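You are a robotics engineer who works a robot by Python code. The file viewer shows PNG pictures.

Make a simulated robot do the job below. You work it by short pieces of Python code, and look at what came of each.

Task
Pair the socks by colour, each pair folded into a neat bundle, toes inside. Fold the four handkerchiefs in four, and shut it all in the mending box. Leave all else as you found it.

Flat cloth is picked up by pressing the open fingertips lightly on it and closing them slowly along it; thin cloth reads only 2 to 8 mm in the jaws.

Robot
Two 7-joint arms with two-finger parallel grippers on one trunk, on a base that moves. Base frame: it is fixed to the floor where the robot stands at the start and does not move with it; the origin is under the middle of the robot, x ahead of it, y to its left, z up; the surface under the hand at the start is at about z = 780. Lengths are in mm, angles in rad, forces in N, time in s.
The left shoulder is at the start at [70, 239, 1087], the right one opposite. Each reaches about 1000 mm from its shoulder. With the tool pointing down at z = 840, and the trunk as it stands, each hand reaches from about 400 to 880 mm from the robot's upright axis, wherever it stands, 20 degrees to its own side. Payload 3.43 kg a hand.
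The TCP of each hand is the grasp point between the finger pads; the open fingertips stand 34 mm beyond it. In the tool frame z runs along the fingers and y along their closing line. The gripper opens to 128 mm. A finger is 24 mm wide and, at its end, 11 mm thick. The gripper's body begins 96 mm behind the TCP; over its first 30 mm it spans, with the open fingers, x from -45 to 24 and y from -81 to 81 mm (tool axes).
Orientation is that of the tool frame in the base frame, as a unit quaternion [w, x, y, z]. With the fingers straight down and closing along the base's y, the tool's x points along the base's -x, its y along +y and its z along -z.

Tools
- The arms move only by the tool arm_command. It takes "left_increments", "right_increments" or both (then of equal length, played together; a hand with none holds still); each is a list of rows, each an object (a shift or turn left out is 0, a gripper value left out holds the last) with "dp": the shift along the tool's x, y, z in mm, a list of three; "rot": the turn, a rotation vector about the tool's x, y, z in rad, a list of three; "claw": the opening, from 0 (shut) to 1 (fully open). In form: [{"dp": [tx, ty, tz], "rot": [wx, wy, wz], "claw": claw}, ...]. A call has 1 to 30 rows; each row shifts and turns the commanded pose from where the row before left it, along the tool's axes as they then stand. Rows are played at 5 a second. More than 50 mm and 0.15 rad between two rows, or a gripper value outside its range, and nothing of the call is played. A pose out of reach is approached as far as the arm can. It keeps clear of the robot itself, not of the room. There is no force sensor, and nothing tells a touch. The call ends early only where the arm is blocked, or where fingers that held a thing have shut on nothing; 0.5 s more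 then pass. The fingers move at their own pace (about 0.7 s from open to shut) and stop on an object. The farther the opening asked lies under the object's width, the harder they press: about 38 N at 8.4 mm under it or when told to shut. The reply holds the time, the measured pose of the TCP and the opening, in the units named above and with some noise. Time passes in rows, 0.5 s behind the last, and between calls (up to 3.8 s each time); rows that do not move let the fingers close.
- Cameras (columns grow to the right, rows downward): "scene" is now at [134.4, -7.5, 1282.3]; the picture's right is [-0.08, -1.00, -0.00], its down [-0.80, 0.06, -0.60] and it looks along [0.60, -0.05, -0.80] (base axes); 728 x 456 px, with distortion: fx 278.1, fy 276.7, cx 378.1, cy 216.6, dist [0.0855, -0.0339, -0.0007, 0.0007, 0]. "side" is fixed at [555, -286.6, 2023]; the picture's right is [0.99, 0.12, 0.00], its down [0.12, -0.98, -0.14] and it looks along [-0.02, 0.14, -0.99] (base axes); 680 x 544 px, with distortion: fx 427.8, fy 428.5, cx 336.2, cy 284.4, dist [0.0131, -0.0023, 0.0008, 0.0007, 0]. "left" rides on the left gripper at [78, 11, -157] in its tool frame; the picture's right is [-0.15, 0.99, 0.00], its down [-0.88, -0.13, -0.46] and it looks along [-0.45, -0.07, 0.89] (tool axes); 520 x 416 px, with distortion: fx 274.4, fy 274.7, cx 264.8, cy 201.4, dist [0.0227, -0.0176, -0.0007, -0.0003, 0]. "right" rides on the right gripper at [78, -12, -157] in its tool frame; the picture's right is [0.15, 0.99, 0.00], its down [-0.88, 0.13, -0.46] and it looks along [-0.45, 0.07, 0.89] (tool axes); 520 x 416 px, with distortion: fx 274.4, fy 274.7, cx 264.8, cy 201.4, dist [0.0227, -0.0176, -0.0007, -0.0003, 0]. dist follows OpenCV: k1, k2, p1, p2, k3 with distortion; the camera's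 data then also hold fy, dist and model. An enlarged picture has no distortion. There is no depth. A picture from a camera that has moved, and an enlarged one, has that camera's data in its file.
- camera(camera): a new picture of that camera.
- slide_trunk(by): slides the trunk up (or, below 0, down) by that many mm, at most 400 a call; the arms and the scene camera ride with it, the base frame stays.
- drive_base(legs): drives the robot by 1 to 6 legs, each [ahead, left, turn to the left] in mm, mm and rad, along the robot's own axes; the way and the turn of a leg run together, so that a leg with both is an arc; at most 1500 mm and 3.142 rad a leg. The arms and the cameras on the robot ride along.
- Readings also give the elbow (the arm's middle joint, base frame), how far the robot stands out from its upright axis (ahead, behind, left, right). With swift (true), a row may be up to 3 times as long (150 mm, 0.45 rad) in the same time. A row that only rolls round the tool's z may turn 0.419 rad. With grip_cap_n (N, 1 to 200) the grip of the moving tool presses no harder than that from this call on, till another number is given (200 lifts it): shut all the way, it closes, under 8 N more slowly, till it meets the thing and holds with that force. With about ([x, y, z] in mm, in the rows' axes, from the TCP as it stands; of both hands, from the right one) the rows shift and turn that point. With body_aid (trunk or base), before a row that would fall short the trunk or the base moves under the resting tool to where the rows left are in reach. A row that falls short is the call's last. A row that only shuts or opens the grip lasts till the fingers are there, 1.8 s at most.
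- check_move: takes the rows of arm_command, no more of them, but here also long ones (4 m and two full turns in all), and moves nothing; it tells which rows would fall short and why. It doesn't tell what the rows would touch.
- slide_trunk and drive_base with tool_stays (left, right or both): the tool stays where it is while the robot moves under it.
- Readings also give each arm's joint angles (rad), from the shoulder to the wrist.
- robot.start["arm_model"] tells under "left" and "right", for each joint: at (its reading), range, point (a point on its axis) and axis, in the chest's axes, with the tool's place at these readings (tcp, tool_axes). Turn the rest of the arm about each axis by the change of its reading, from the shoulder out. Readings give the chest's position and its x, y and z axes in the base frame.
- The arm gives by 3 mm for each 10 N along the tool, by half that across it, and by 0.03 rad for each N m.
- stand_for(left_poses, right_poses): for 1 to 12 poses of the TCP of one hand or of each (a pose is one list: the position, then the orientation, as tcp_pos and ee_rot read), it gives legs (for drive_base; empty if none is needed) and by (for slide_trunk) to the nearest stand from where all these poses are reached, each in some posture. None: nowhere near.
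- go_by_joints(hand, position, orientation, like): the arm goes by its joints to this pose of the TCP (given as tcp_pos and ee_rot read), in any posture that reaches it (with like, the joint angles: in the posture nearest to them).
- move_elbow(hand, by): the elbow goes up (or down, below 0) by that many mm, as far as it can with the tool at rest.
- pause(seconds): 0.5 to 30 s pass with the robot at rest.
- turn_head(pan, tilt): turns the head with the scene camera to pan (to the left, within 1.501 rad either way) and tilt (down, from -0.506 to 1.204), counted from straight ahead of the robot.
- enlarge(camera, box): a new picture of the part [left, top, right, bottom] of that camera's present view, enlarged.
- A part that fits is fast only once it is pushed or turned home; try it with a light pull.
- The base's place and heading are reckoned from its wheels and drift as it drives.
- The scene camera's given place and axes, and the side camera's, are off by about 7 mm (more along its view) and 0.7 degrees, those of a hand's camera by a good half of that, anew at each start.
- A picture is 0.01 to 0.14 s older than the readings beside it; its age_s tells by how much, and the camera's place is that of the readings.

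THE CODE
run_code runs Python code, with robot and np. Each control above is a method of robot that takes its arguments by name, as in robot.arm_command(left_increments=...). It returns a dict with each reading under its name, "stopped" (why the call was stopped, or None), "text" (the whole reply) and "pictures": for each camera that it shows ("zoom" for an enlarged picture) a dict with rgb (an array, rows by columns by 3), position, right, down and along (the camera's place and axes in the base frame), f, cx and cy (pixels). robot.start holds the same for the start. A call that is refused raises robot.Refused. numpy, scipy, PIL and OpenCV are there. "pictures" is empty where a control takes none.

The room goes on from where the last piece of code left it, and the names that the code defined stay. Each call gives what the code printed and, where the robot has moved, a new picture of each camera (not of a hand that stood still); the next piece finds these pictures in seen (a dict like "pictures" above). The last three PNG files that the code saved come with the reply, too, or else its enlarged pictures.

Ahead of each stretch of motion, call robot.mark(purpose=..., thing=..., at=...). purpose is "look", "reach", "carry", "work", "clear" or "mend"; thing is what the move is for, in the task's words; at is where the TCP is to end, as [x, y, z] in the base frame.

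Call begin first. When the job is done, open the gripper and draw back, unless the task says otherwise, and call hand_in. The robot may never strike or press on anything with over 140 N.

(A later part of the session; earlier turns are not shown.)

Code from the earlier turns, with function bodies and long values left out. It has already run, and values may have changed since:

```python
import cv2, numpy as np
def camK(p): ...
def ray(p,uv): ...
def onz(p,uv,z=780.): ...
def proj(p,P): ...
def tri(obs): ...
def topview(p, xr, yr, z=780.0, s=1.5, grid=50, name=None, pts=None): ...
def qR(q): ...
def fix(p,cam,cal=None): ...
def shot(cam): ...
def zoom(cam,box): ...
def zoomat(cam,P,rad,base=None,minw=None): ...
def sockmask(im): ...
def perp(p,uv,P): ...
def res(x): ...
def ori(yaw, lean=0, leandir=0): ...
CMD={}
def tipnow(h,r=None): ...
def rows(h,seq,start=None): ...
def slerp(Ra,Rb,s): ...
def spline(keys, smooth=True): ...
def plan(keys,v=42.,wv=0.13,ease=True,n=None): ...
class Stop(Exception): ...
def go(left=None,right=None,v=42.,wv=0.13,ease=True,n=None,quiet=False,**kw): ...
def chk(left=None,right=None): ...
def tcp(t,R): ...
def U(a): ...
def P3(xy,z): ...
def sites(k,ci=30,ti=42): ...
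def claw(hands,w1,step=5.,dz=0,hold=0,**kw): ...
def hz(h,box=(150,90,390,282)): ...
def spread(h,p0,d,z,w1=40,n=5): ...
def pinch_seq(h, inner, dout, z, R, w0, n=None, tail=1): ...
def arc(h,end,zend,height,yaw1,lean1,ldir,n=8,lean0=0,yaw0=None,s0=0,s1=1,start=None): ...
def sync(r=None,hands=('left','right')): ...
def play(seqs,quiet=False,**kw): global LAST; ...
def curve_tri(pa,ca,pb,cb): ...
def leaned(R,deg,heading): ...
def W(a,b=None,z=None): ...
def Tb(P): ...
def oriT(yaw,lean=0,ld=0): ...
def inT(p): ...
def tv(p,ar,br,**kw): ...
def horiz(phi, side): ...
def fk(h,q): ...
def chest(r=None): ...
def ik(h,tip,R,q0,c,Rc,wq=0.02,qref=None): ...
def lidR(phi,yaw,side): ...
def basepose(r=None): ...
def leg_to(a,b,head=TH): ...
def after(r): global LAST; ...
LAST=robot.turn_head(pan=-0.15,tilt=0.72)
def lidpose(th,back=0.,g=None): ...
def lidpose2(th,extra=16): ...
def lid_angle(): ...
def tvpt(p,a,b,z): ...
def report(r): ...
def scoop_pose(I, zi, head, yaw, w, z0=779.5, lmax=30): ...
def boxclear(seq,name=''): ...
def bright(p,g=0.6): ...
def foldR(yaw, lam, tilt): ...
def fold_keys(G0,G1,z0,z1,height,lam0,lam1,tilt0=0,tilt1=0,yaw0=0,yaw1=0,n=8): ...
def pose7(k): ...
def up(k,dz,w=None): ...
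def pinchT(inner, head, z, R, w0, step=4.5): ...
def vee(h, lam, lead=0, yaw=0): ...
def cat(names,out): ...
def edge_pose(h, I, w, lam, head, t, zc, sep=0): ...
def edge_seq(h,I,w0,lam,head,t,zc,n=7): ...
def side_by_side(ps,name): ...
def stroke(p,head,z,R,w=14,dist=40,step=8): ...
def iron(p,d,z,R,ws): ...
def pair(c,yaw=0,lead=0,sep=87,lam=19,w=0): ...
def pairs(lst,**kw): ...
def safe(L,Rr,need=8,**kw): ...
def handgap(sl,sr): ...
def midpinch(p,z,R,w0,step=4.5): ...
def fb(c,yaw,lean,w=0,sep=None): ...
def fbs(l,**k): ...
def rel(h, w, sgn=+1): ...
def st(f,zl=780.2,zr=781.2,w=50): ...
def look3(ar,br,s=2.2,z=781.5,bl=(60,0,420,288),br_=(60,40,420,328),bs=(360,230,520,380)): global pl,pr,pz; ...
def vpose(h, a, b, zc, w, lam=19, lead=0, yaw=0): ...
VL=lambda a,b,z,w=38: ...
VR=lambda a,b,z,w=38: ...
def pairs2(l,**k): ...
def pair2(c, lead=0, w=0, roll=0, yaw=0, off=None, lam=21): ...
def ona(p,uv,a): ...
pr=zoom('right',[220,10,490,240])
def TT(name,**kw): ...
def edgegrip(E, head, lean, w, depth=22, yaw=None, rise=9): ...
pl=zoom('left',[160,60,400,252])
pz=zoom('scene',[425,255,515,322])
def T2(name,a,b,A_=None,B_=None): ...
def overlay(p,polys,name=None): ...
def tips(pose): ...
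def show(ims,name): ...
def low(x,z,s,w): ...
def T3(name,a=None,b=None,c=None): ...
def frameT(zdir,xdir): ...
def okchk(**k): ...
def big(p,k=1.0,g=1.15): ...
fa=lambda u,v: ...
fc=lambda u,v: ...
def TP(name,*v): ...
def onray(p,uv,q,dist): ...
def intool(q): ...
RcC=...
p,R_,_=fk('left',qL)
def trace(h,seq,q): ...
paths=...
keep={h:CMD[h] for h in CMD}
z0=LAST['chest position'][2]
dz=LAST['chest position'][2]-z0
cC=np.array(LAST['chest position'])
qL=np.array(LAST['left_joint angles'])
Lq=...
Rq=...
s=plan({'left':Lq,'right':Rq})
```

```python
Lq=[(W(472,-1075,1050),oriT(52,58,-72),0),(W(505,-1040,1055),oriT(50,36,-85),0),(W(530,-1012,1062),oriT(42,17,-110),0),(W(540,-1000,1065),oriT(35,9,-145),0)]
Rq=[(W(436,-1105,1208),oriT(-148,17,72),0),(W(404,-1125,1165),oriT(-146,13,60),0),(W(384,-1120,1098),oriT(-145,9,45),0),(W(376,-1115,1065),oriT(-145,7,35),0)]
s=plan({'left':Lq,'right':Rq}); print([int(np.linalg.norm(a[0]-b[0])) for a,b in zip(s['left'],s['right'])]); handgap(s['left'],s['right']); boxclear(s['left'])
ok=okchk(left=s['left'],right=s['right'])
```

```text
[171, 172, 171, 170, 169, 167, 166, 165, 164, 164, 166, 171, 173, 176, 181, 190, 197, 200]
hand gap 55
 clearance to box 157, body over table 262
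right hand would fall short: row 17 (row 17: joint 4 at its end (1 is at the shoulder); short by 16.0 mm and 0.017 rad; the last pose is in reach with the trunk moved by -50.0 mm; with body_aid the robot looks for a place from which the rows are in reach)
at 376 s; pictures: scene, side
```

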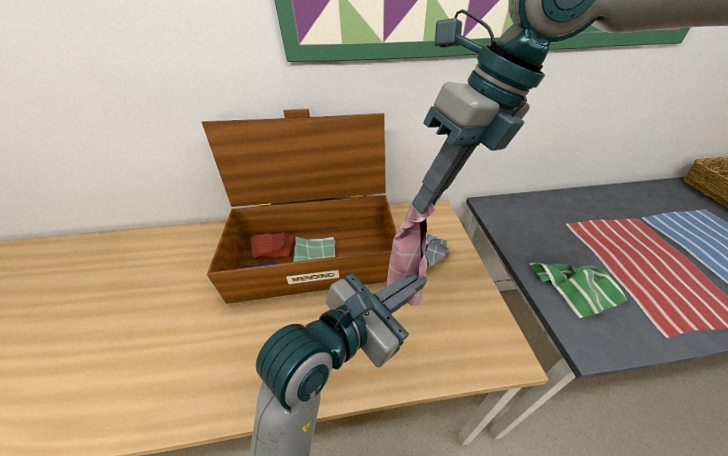

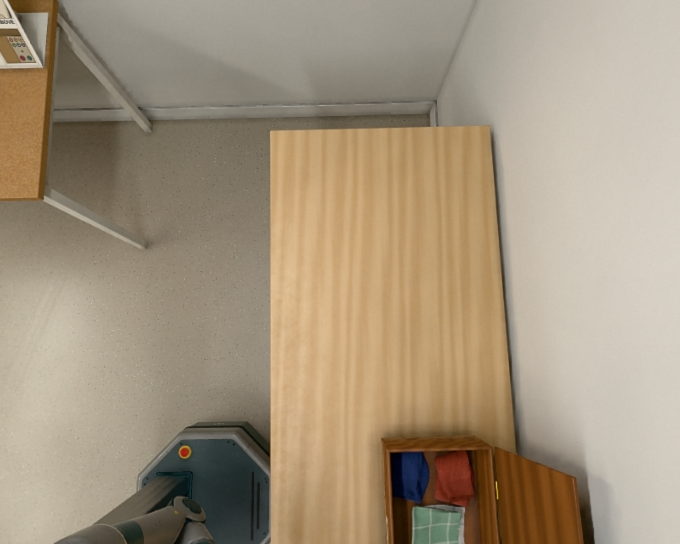

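```python
Lq=[(W(474,-1072,1050),oriT(52,58,-72),0),(W(512,-1028,1055),oriT(50,36,-85),0),(W(546,-982,1062),oriT(42,17,-110),0),(W(560,-960,1065),oriT(35,9,-145),0)]
Rq=[(W(440,-1100,1208),oriT(-148,17,72),0),(W(415,-1110,1165),oriT(-146,12,60),0),(W(402,-1090,1098),oriT(-145,7,45),0),(W(396,-1075,1065),oriT(-145,4,35),0)]
s=plan({'left':Lq,'right':Rq}); print([int(np.linalg.norm(a[0]-b[0])) for a,b in zip(s['left'],s['right'])]); handgap(s['left'],s['right']); boxclear(s['left'])
if okchk(left=s['left'],right=s['right']):
    play(s); print(np.round(Tb(LAST['left_elbow'])),np.round(LAST['left_joint angles'],2))
```

```text
[171, 172, 171, 170, 169, 167, 165, 164, 163, 162, 162, 166, 170, 173, 180, 189, 196, 200]
hand gap 46
 clearance to box 150, body over table 262
every row is in reach
t=379.8 | l T[ 558.8 -958.6 1066.8] err [-1.2  1.4  1.8] 0.3deg w=1.8 | r T[  395.3 -1073.7  1066.8] err [-0.7  1.3  1.8] 0.3deg w=1.8 
[ 474. -631. 1236.] [ 1.4  0.3 -1.2  1.6 -1.6  1.8 -1.2]
at 380 s; pictures: scene, right, left, side
```

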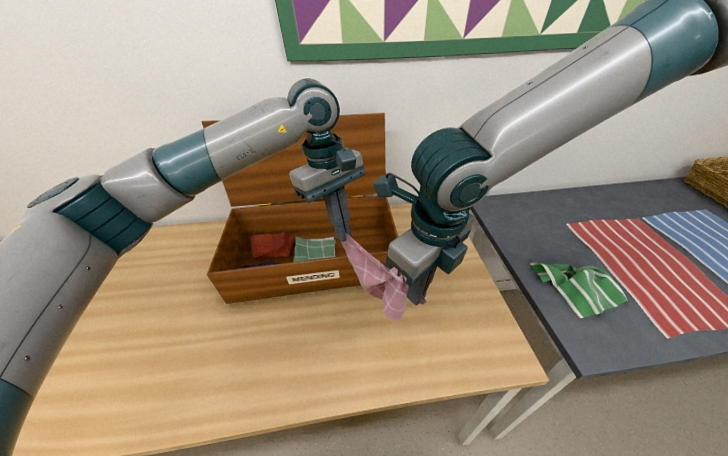

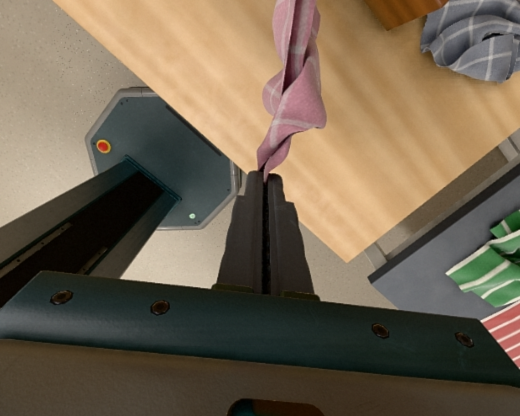

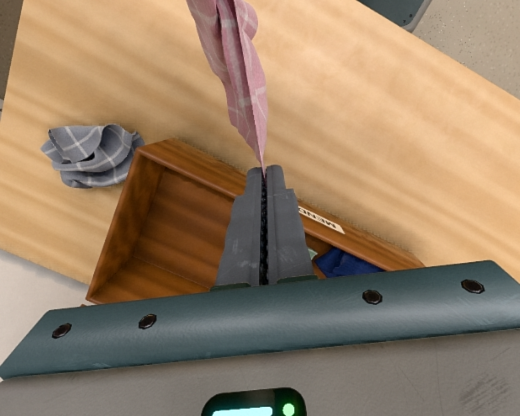

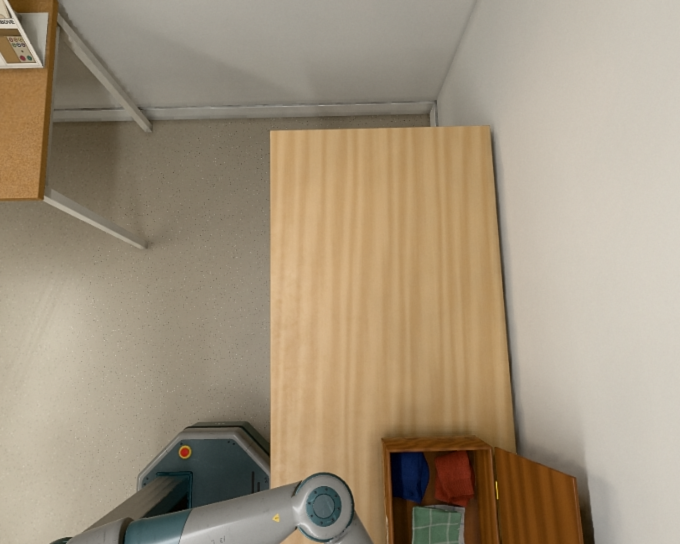

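```python
A=zoom('scene',[330,220,450,330]); B=zoom('right',[200,0,390,190]); Cc=zoom('left',[150,0,340,190])
big(A,1.6).save('a.png'); show([big(B,1.6),big(Cc,1.6)],'b.png')
```

```text
at 382 s; pictures: a.png, b.png
```

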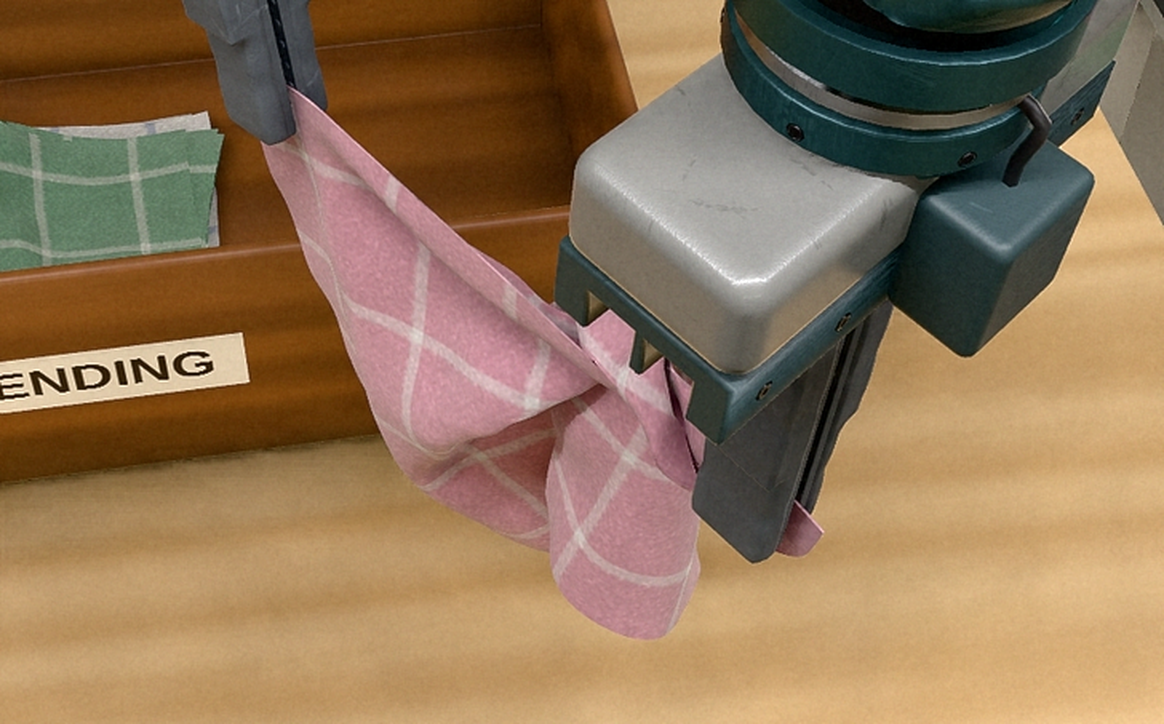

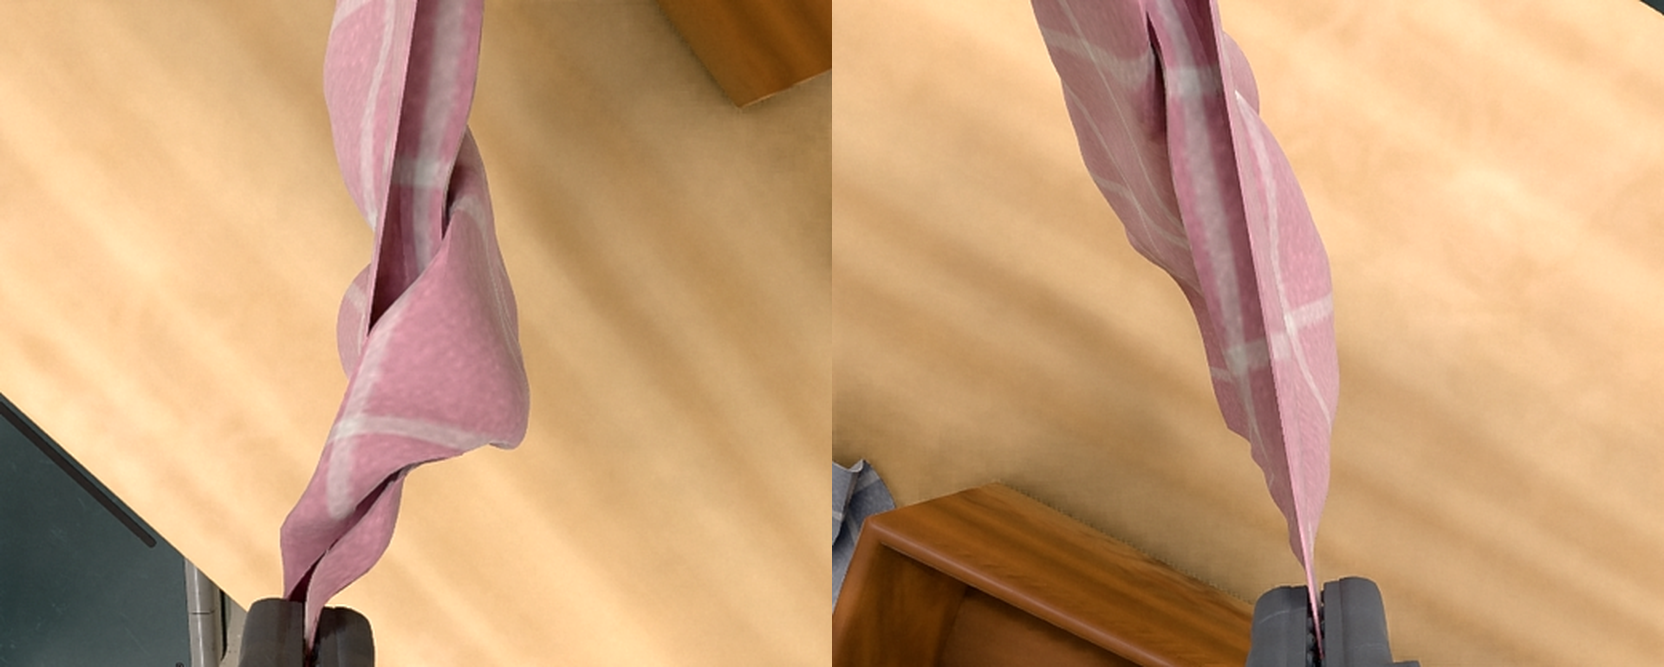

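```python
print(np.round(LAST['right_joint angles'],2),LAST.get("right joints allow a turn about the tool's z of"))
def twistpose(phi,rel,lean,dz,dist,leanL,c):
    h=np.sqrt(dist**2-dz**2); u=P3(U(phi),0); c=np.array(c,float)
    return (W(c+u*h/2-[0,0,dz/2]),oriT(phi,leanL,phi+180),0),(W(c-u*h/2+[0,0,dz/2]),oriT(phi-180+rel,lean,phi),0)
KS=[(55,-15,24,50,192,12,(478,-1012,1068)),(75,-60,40,100,186,14,(475,-1005,1070)),(92,-120,42,110,184,14,(472,-1000,1070)),(108,-180,42,110,184,14,(470,-998,1070)),(124,-240,42,110,184,14,(468,-996,1070)),(140,-300,38,95,186,12,(465,-995,1070)),(158,-345,22,45,196,9,(462,-995,1068)),(170,-360,9,0,205,5,(460,-995,1065))]
ps=[twistpose(*k) for k in KS]; Lq=[p[0] for p in ps]; Rq=[p[1] for p in ps]
s=plan({'left':Lq,'right':Rq}); print(len(s['left'])); handgap(s['left'],s['right']); boxclear(s['right']); boxclear(s['left'])
chk(left=Lq,right=Rq)
q=np.array(LAST['right_joint angles']); _=trace('right',s['right'][::3],q)
```

```text
[ 2.2  0.5 -2.1  2.4  1.7 -1.  -2. ] [5.236, -0.873]
42
hand gap 53
 clearance to box 150, body over table 386
 clearance to box 142, body over table 350
every row is in reach
[  402. -1078.  1071.] [ 2.2  0.6 -2.1  2.4  1.7 -1.  -2.1] 0.0 0.000 [  370. -1406.  1489.]
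[  430. -1088.  1098.] [ 2.1  0.9 -2.1  2.5  1.5 -0.8 -2.2] 0.0 0.000 [  306. -1506.  1443.]
[  450. -1082.  1117.] [ 2.1  1.  -2.1  2.4  1.7 -0.7 -2.2] 0.0 0.000 [  278. -1541.  1406.]
[  462. -1078.  1123.] [ 2.   1.  -2.   2.3  1.9 -0.7 -2.1] 0.0 0.000 [  282. -1541.  1398.]
[  470. -1075.  1125.] [ 2.   1.  -2.   2.2  2.1 -0.7 -1.9] 0.0 0.000 [  293. -1533.  1398.]
[  479. -1072.  1125.] [ 2.   0.9 -2.1  2.1  2.3 -0.8 -1.7] 0.0 0.000 [  308. -1520.  1405.]
[  487. -1070.  1125.] [ 2.   0.8 -2.1  2.   2.5 -0.8 -1.5] 0.0 0.000 [  326. -1500.  1419.]
[  495. -1067.  1125.] [ 2.1  0.8 -2.2  1.9  2.6 -0.9 -1.2] 0.0 0.000 [  343. -1477.  1432.]
[  502. -1062.  1125.] [ 2.1  0.7 -2.3  1.8  2.7 -1.  -0.9] 0.0 0.000 [  362. -1444.  1453.]
[  509. -1057.  1125.] [ 2.1  0.6 -2.3  1.7  2.8 -1.1 -0.7] 0.0 0.000 [  380. -1412.  1464.]
[  516. -1053.  1123.] [ 2.1  0.5 -2.4  1.6  2.8 -1.1 -0.3] 0.0 0.000 [  392. -1382.  1475.]
[  524. -1048.  1119.] [ 2.1  0.4 -2.4  1.5  2.8 -1.2  0.1] 0.0 0.000 [  409. -1352.  1472.]
[  538. -1040.  1108.] [ 2.2  0.3 -2.5  1.5  2.8 -1.2  0.4] 0.0 0.000 [  410. -1298.  1505.]
[  554. -1025.  1082.] [ 2.2  0.1 -2.5  1.6  2.7 -1.1  0.8] 0.0 0.000 [  411. -1234.  1525.]
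at 382 s; pictures: scene, side
```

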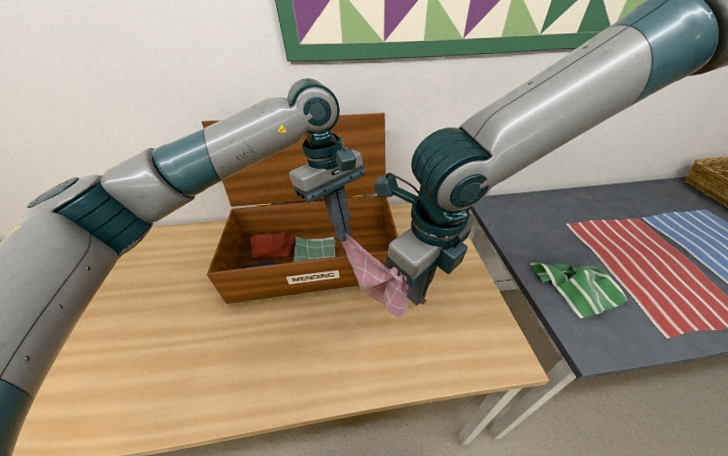

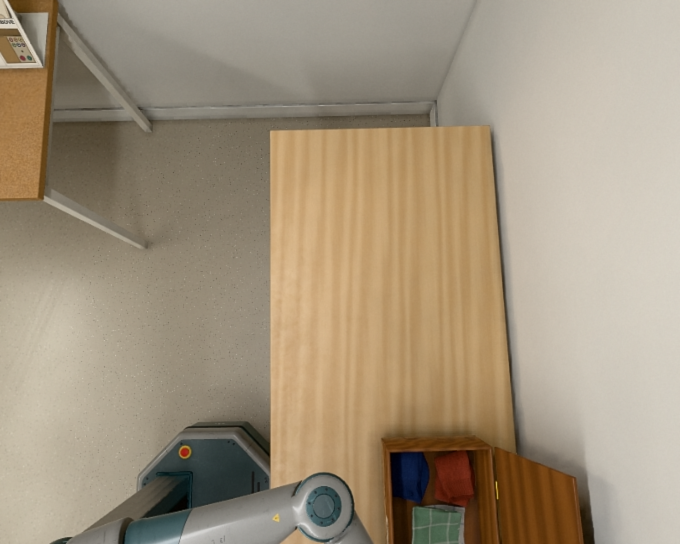

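```python
robot.mark(purpose="work",thing="pink handkerchief",at=[float(x) for x in tcp(Rq[-1][0],Rq[-1][1])])
go(left=Lq[:4],right=Rq[:4],wv=0.14); print(np.round(LAST['right_joint angles'],2),np.round(LAST['left_joint angles'],2))
A=zoom('scene',[320,190,480,340]); B=zoom('right',[150,20,390,260]); show([big(A,1.2),big(B,1.2)],'v.png')
```

```text
t=386.9 | l T[ 446.6 -926.8 1016.9] err [-0.6  1.1  1.9] 0.2deg w=1.8 | r T[  492.1 -1066.7  1126.3] err [-0.7  1.4  1.3] 0.5deg w=1.7 
[ 2.   0.8 -2.   1.9  2.5 -1.  -1.2] [ 1.3  0.5 -1.3  2.3 -1.8  1.6  0.4]
at 387 s; pictures: scene, right, left, side, v.png
```

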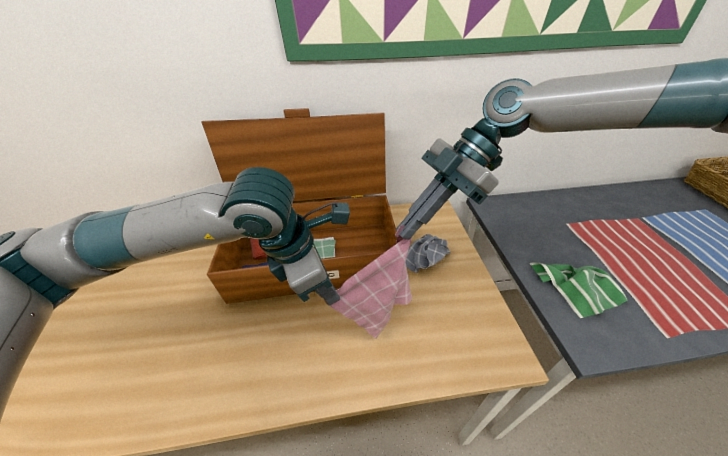

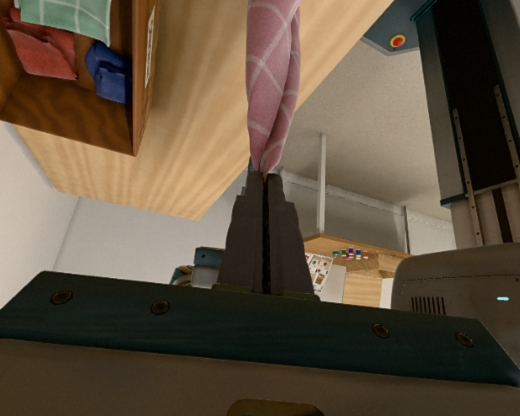

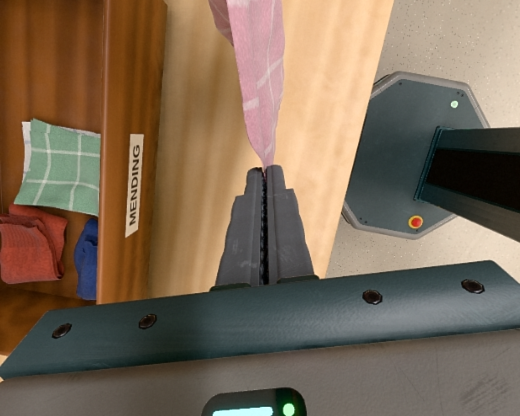

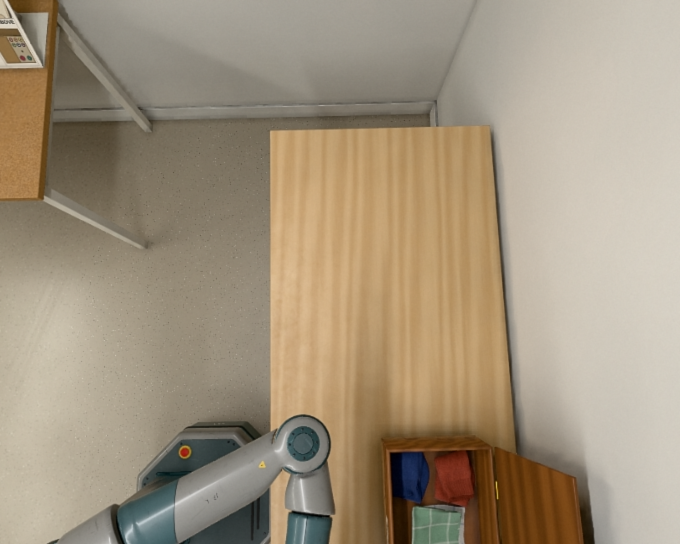

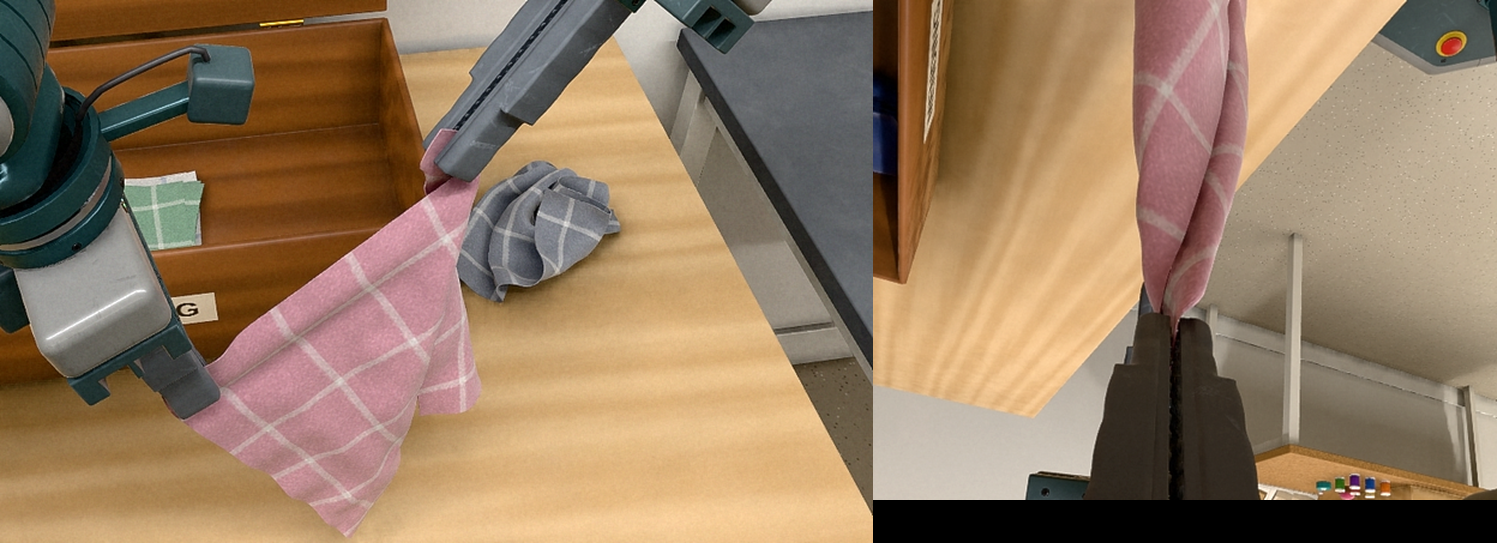

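```python
s=plan({'left':Lq[4:],'right':Rq[4:]},wv=0.14)
if okchk(left=s['left'],right=s['right']):
    play(s); print(np.round(LAST['right_joint angles'],2),np.round(LAST['left_joint angles'],2))
```

```text
every row is in reach
t=393.3 | l T[ 358.1 -975.6 1066.7] err [-1.   1.6  1.7] 0.3deg w=1.8 | r T[  559.6 -1011.1  1065.8] err [-1.3  1.7  0.8] 0.5deg w=1.7 
[ 2.   0.3 -2.1  1.6  2.2 -1.2  1.2] [ 1.6  0.2 -1.4  2.3 -1.6  1.7  2. ]
at 393 s; pictures: scene, right, left, side
```

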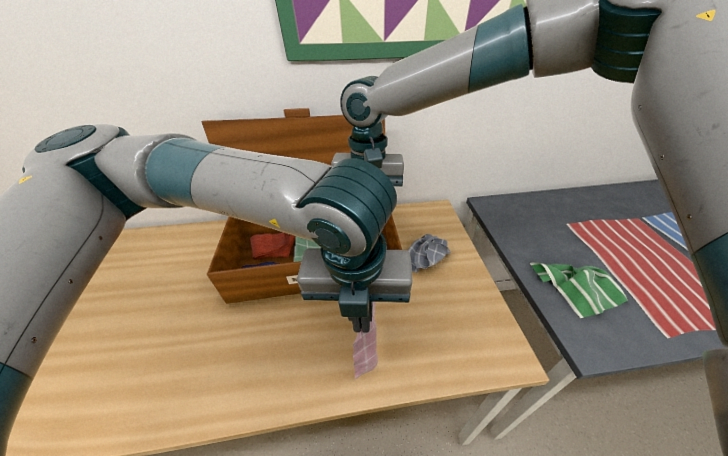

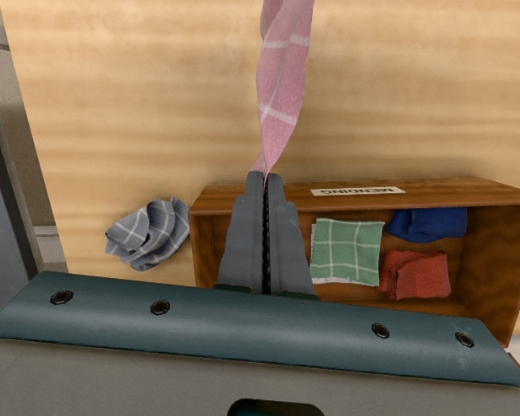

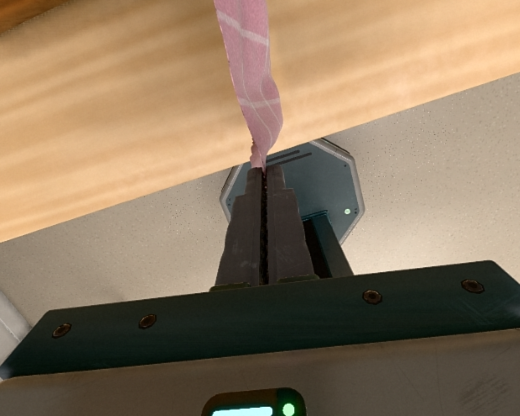

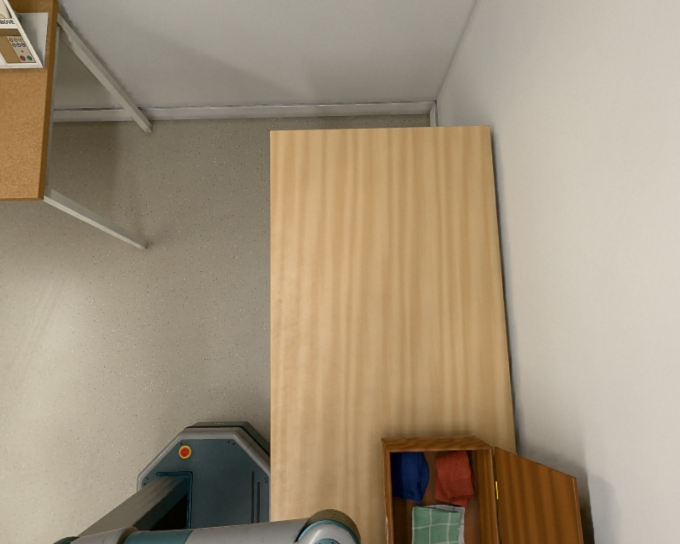

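```python
A=zoom('scene',[335,310,400,390]); B=zoom('right',[190,0,380,190]); Cc=zoom('left',[160,0,350,190]); show([big(A),big(B),big(Cc)],'v.png')
```

```text
at 396 s; pictures: v.png
```

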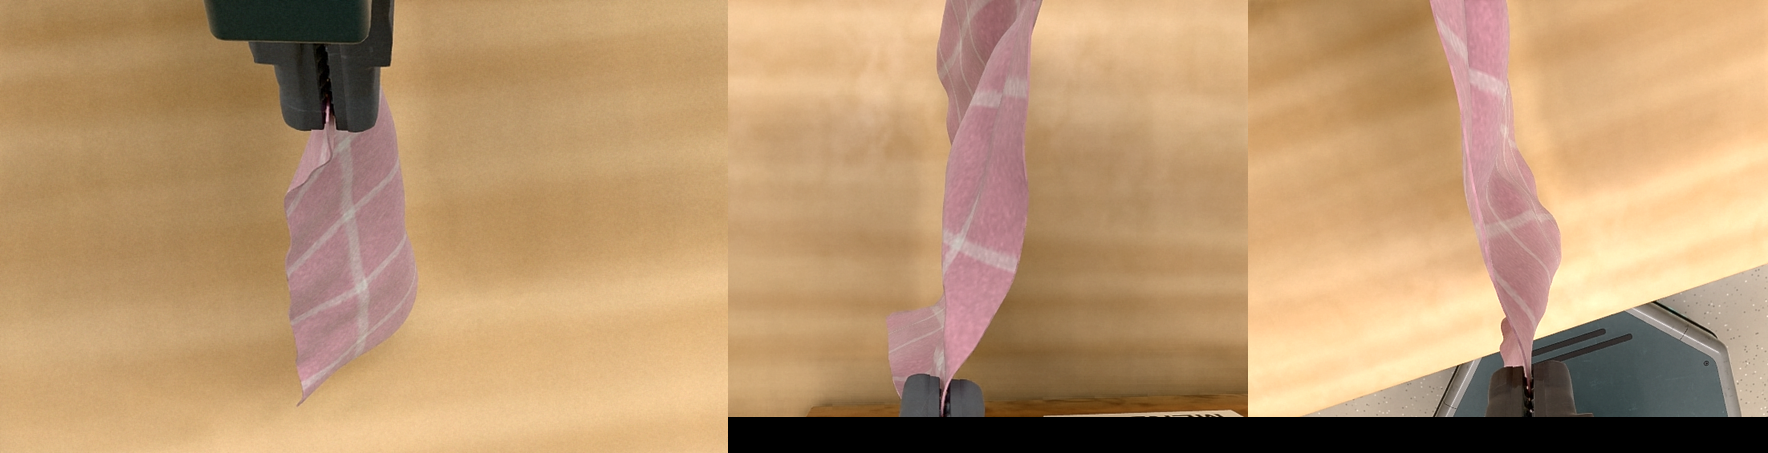

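```python
def fb2(b,z,lean=0,sep=218,afar=567,w=0,dzl=0,dbl=0):
    # right hand far, left hand near, cameras facing; lean>0: fingers point toward +b
    ld=90 if lean>=0 else -90
    return (W(afar-sep,b+dbl,z+dzl),oriT(180,abs(lean),ld),w),(W(afar,b,z),oriT(0,abs(lean),ld),w)
def fb2s(l,**k):
    ps=[fb2(*a,**k) for a in l]; return [p[0] for p in ps],[p[1] for p in ps]
LA,RA=fb2s([(-1060,1055,0,215,566),(-1130,1040,0,218)])
LB,RB=fb2s([(-1095,1018,-5),(-1040,985,-10),(-965,925,-16),(-890,865,-20)])
s=plan({'left':LA+LB,'right':RA+RB}); handgap(s['left'],s['right']); boxclear(s['right']); boxclear(s['left'])
if okchk(left=s['left'],right=s['right']):
    robot.mark(purpose="work",thing="pink handkerchief",at=[float(x) for x in tcp(RB[-1][0],RB[-1][1])])
    go(left=LA,right=RA,v=30)
    A=zoom('scene',[370,280,490,400]); B=zoom('right',[190,0,380,190]); Cc=zoom('left',[160,0,350,190]); show([big(A),big(B),big(Cc)],'v.png')
```

```text
hand gap 21
 clearance to box 44, body over table 179
 clearance to box 200, body over table 179
every row is in reach
t=397.9 | l T[  347.8 -1128.8  1040.8] err [-1.2  1.2  0.8] 0.4deg w=1.8 | r T[  565.7 -1128.2  1040.6] err [-1.3  1.8  0.6] 0.4deg w=1.8
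at 398 s; pictures: scene, right, left, side, v.png
```

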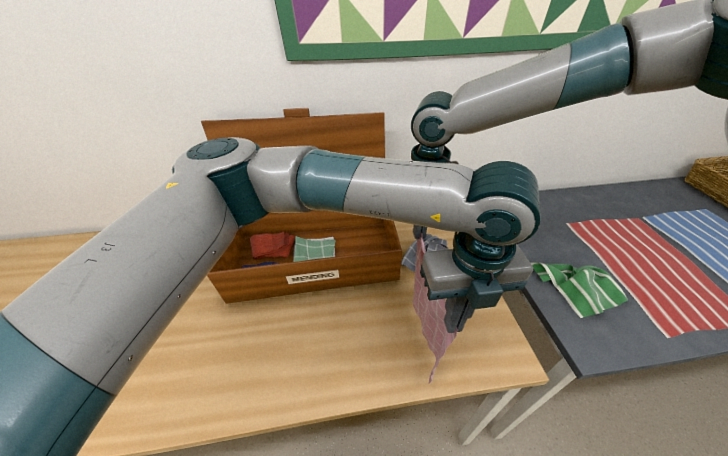

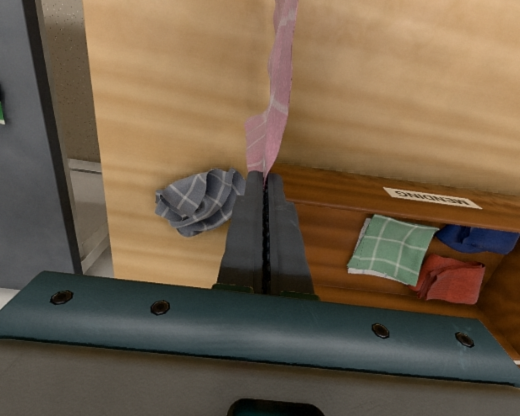

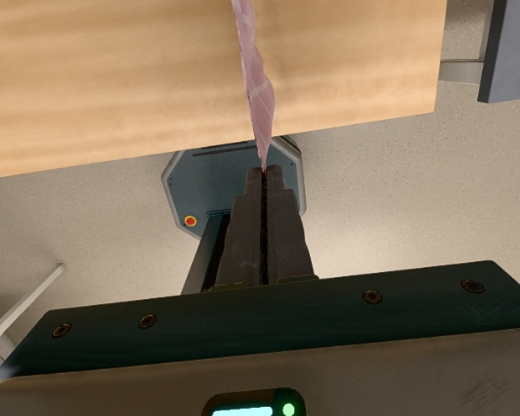

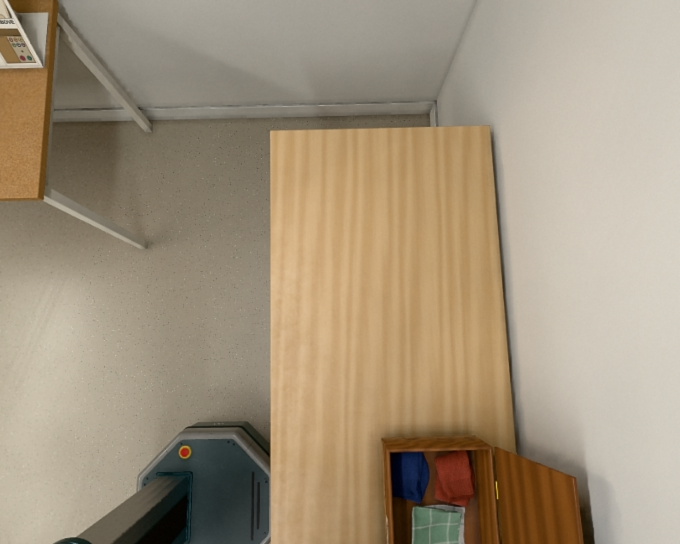

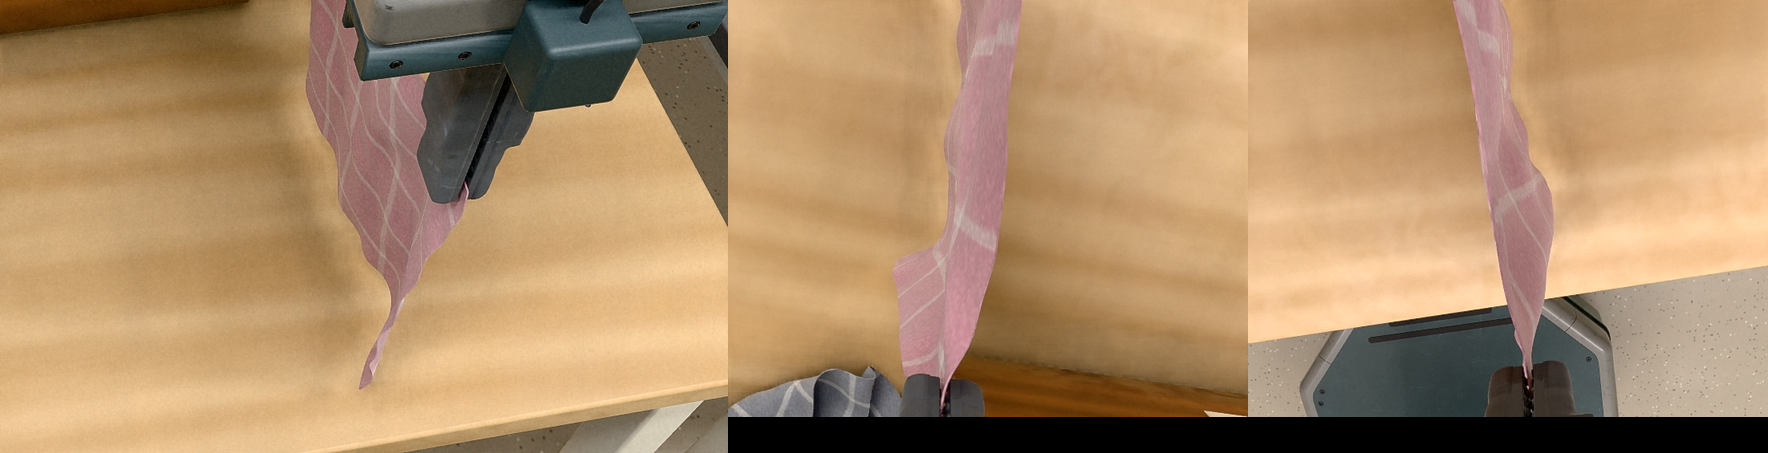

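```python
LB,RB=fb2s([(-1092,1018,-4,221),(-1035,985,-8,223),(-955,925,-12,223),(-872,862,-14,223)])
s=plan({'left':LB,'right':RB},v=30)
if okchk(left=s['left'],right=s['right']):
    play(s)
    look3((300,630),(-1140,-830),s=1.9,bl=(200,0,520,256),br_=(0,0,320,256),bs=(320,270,480,410))
```

```text
every row is in reach
t=403.6 | l T[ 344.2 -869.1  863.3] err [0.2 2.9 1.3] 0.4deg w=1.8 | r T[ 565.  -871.1  862.6] err [-2.   0.9  0.6] 0.3deg w=1.8
at 404 s; pictures: scene, right, left, side, v.png
```

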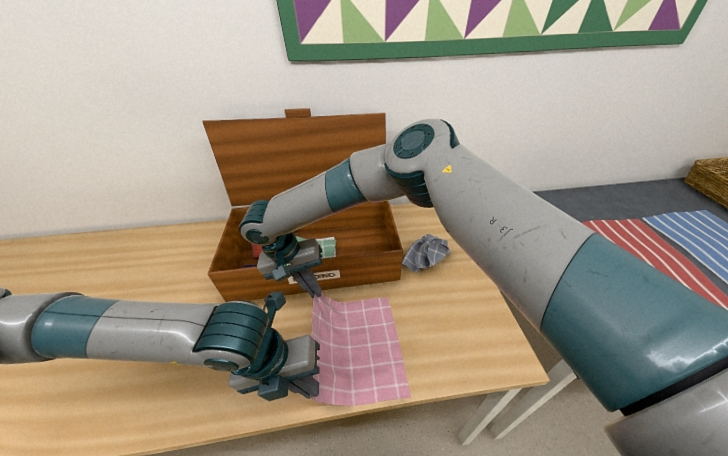

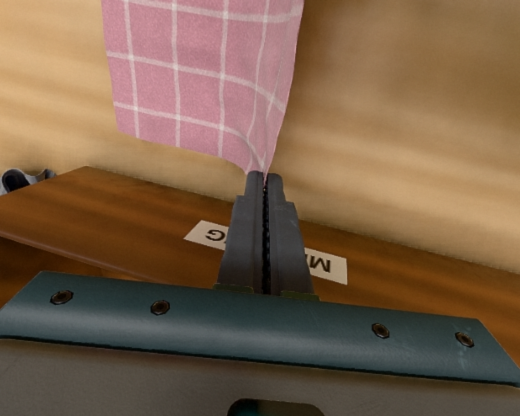

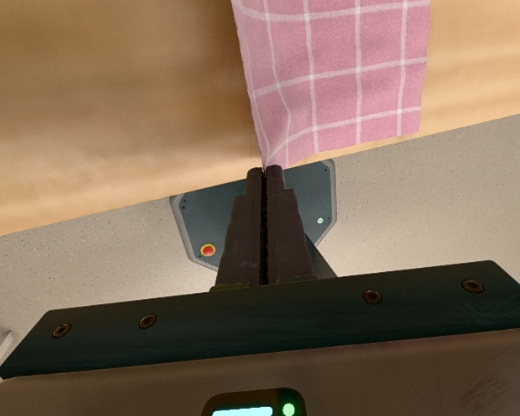

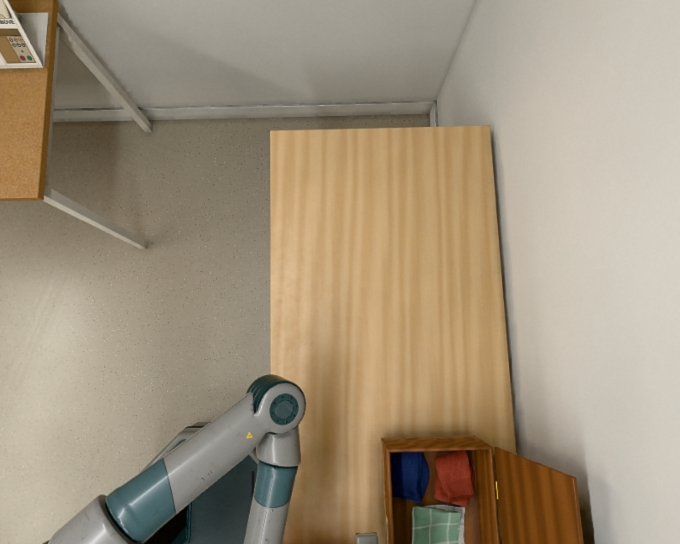

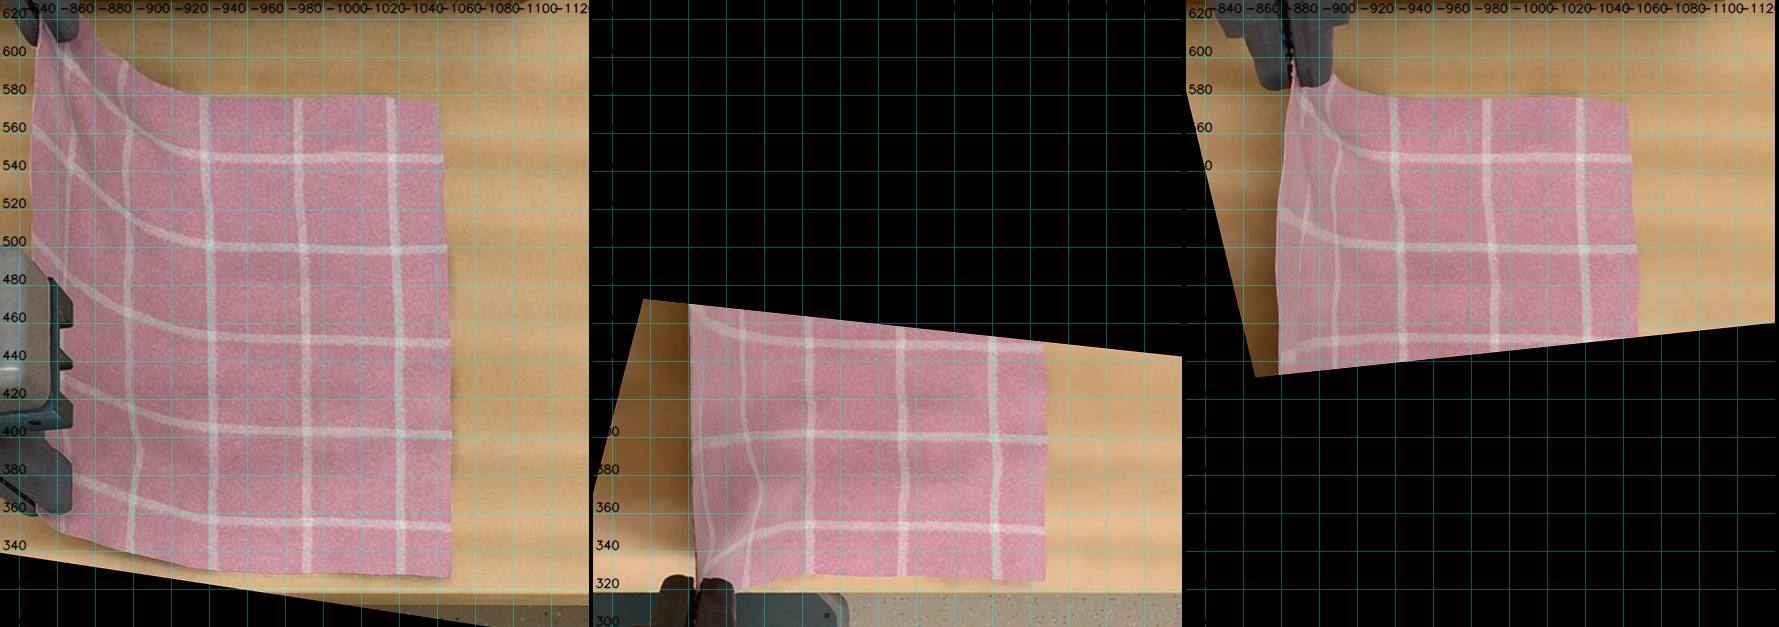

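```python
LB,RB=fb2s([(-905,868,-5,221,565),(-950,872,8,220.5,562),(-995,856,20,220.5,560),(-1026,826,29,220.5,559,0,0,-3),(-1038,802,34,220.5,558.5,0,0,-6)])
s=plan({'left':LB,'right':RB},v=24); handgap(s['left'],s['right']); boxclear(s['right'])
if okchk(left=s['left'],right=s['right']):
    play(s)
    look3((300,630),(-1110,-890),s=2.2,bl=(80,0,400,256),br_=(120,0,440,256),bs=(330,275,470,410))
    show([big(pl),big(pr),big(pz)],'w.png')
```

```text
hand gap 24
 clearance to box 19, body over table 84
every row is in reach
t=407.3 | l T[  338.6 -1042.7   803.6] err [0.6 1.3 1.6] 0.6deg w=1.8 | r T[  556.7 -1037.3   802.8] err [-1.8  0.7  0.8] 0.4deg w=1.8
at 407 s; pictures: scene, right, left, side, v.png, w.png
```

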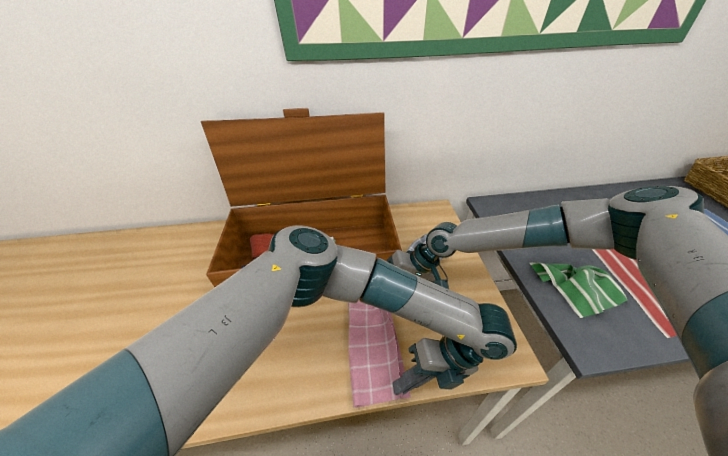

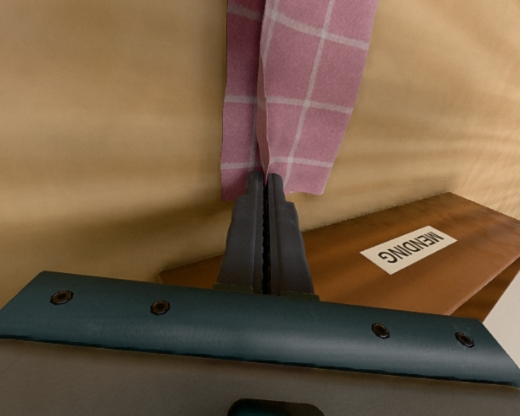

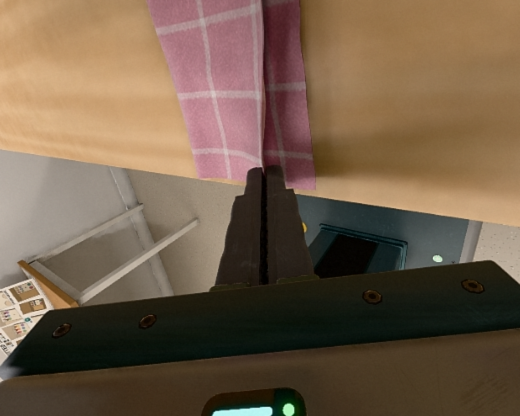

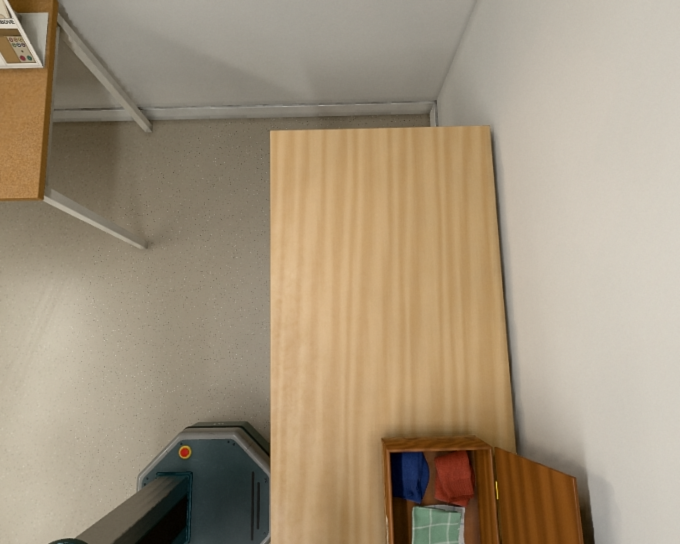

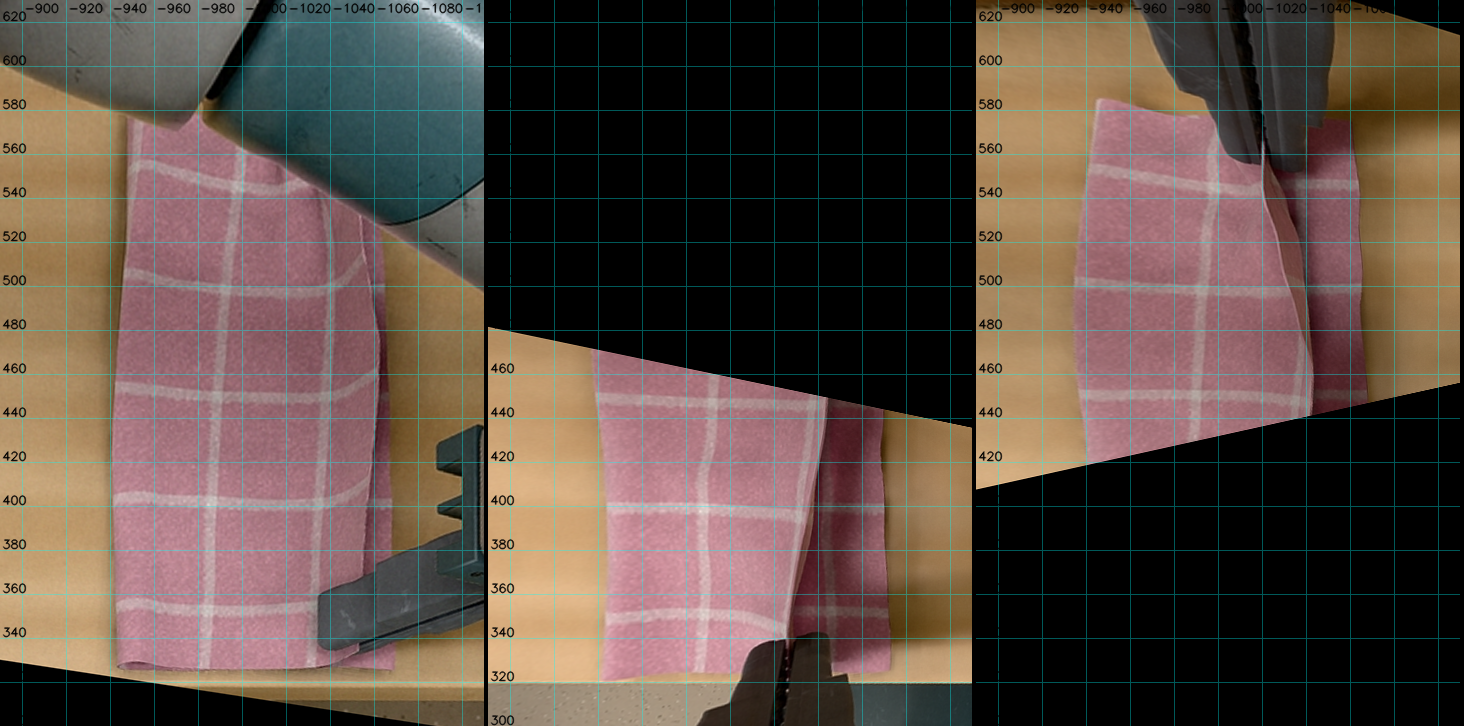

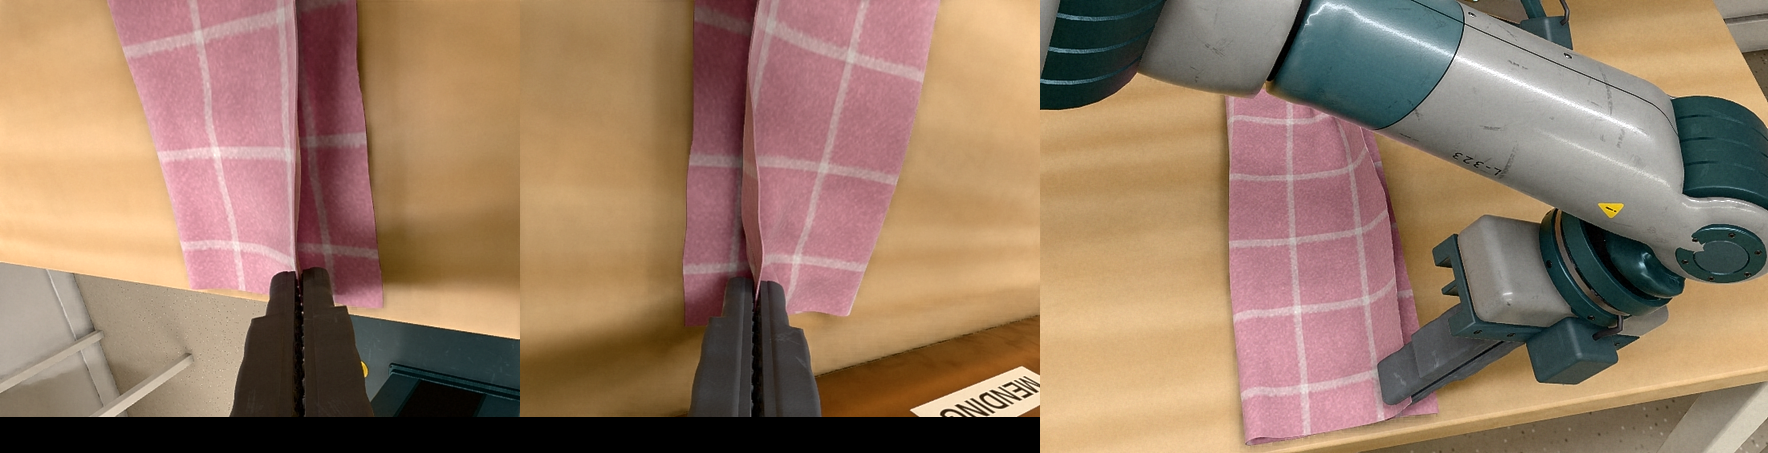

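```python
LB,RB=fb2s([(-1038,795,35,219.5,558,0,0,-17),(-1037.5,789,36,218,557.5,0,-0.5,-24)])
s=plan({'left':LB,'right':RB},v=10); handgap(s['left'],s['right']); boxclear(s['right'])
if okchk(left=s['left'],right=s['right']):
    play(s)
    look3((300,630),(-1110,-890),s=2.2,bl=(80,0,400,256),br_=(120,0,440,256),bs=(330,275,470,410))
```

```text
hand gap 26
 clearance to box 19, body over table 67
every row is in reach
t=408.7 | l T[  339.8 -1060.7   790. ] err [0.3 0.8 1.5] 0.4deg w=1.8 | r T[  555.3 -1036.5   789.5] err [-2.2  1.   0.5] 0.3deg w=1.7
at 409 s; pictures: scene, right, left, side, v.png
```

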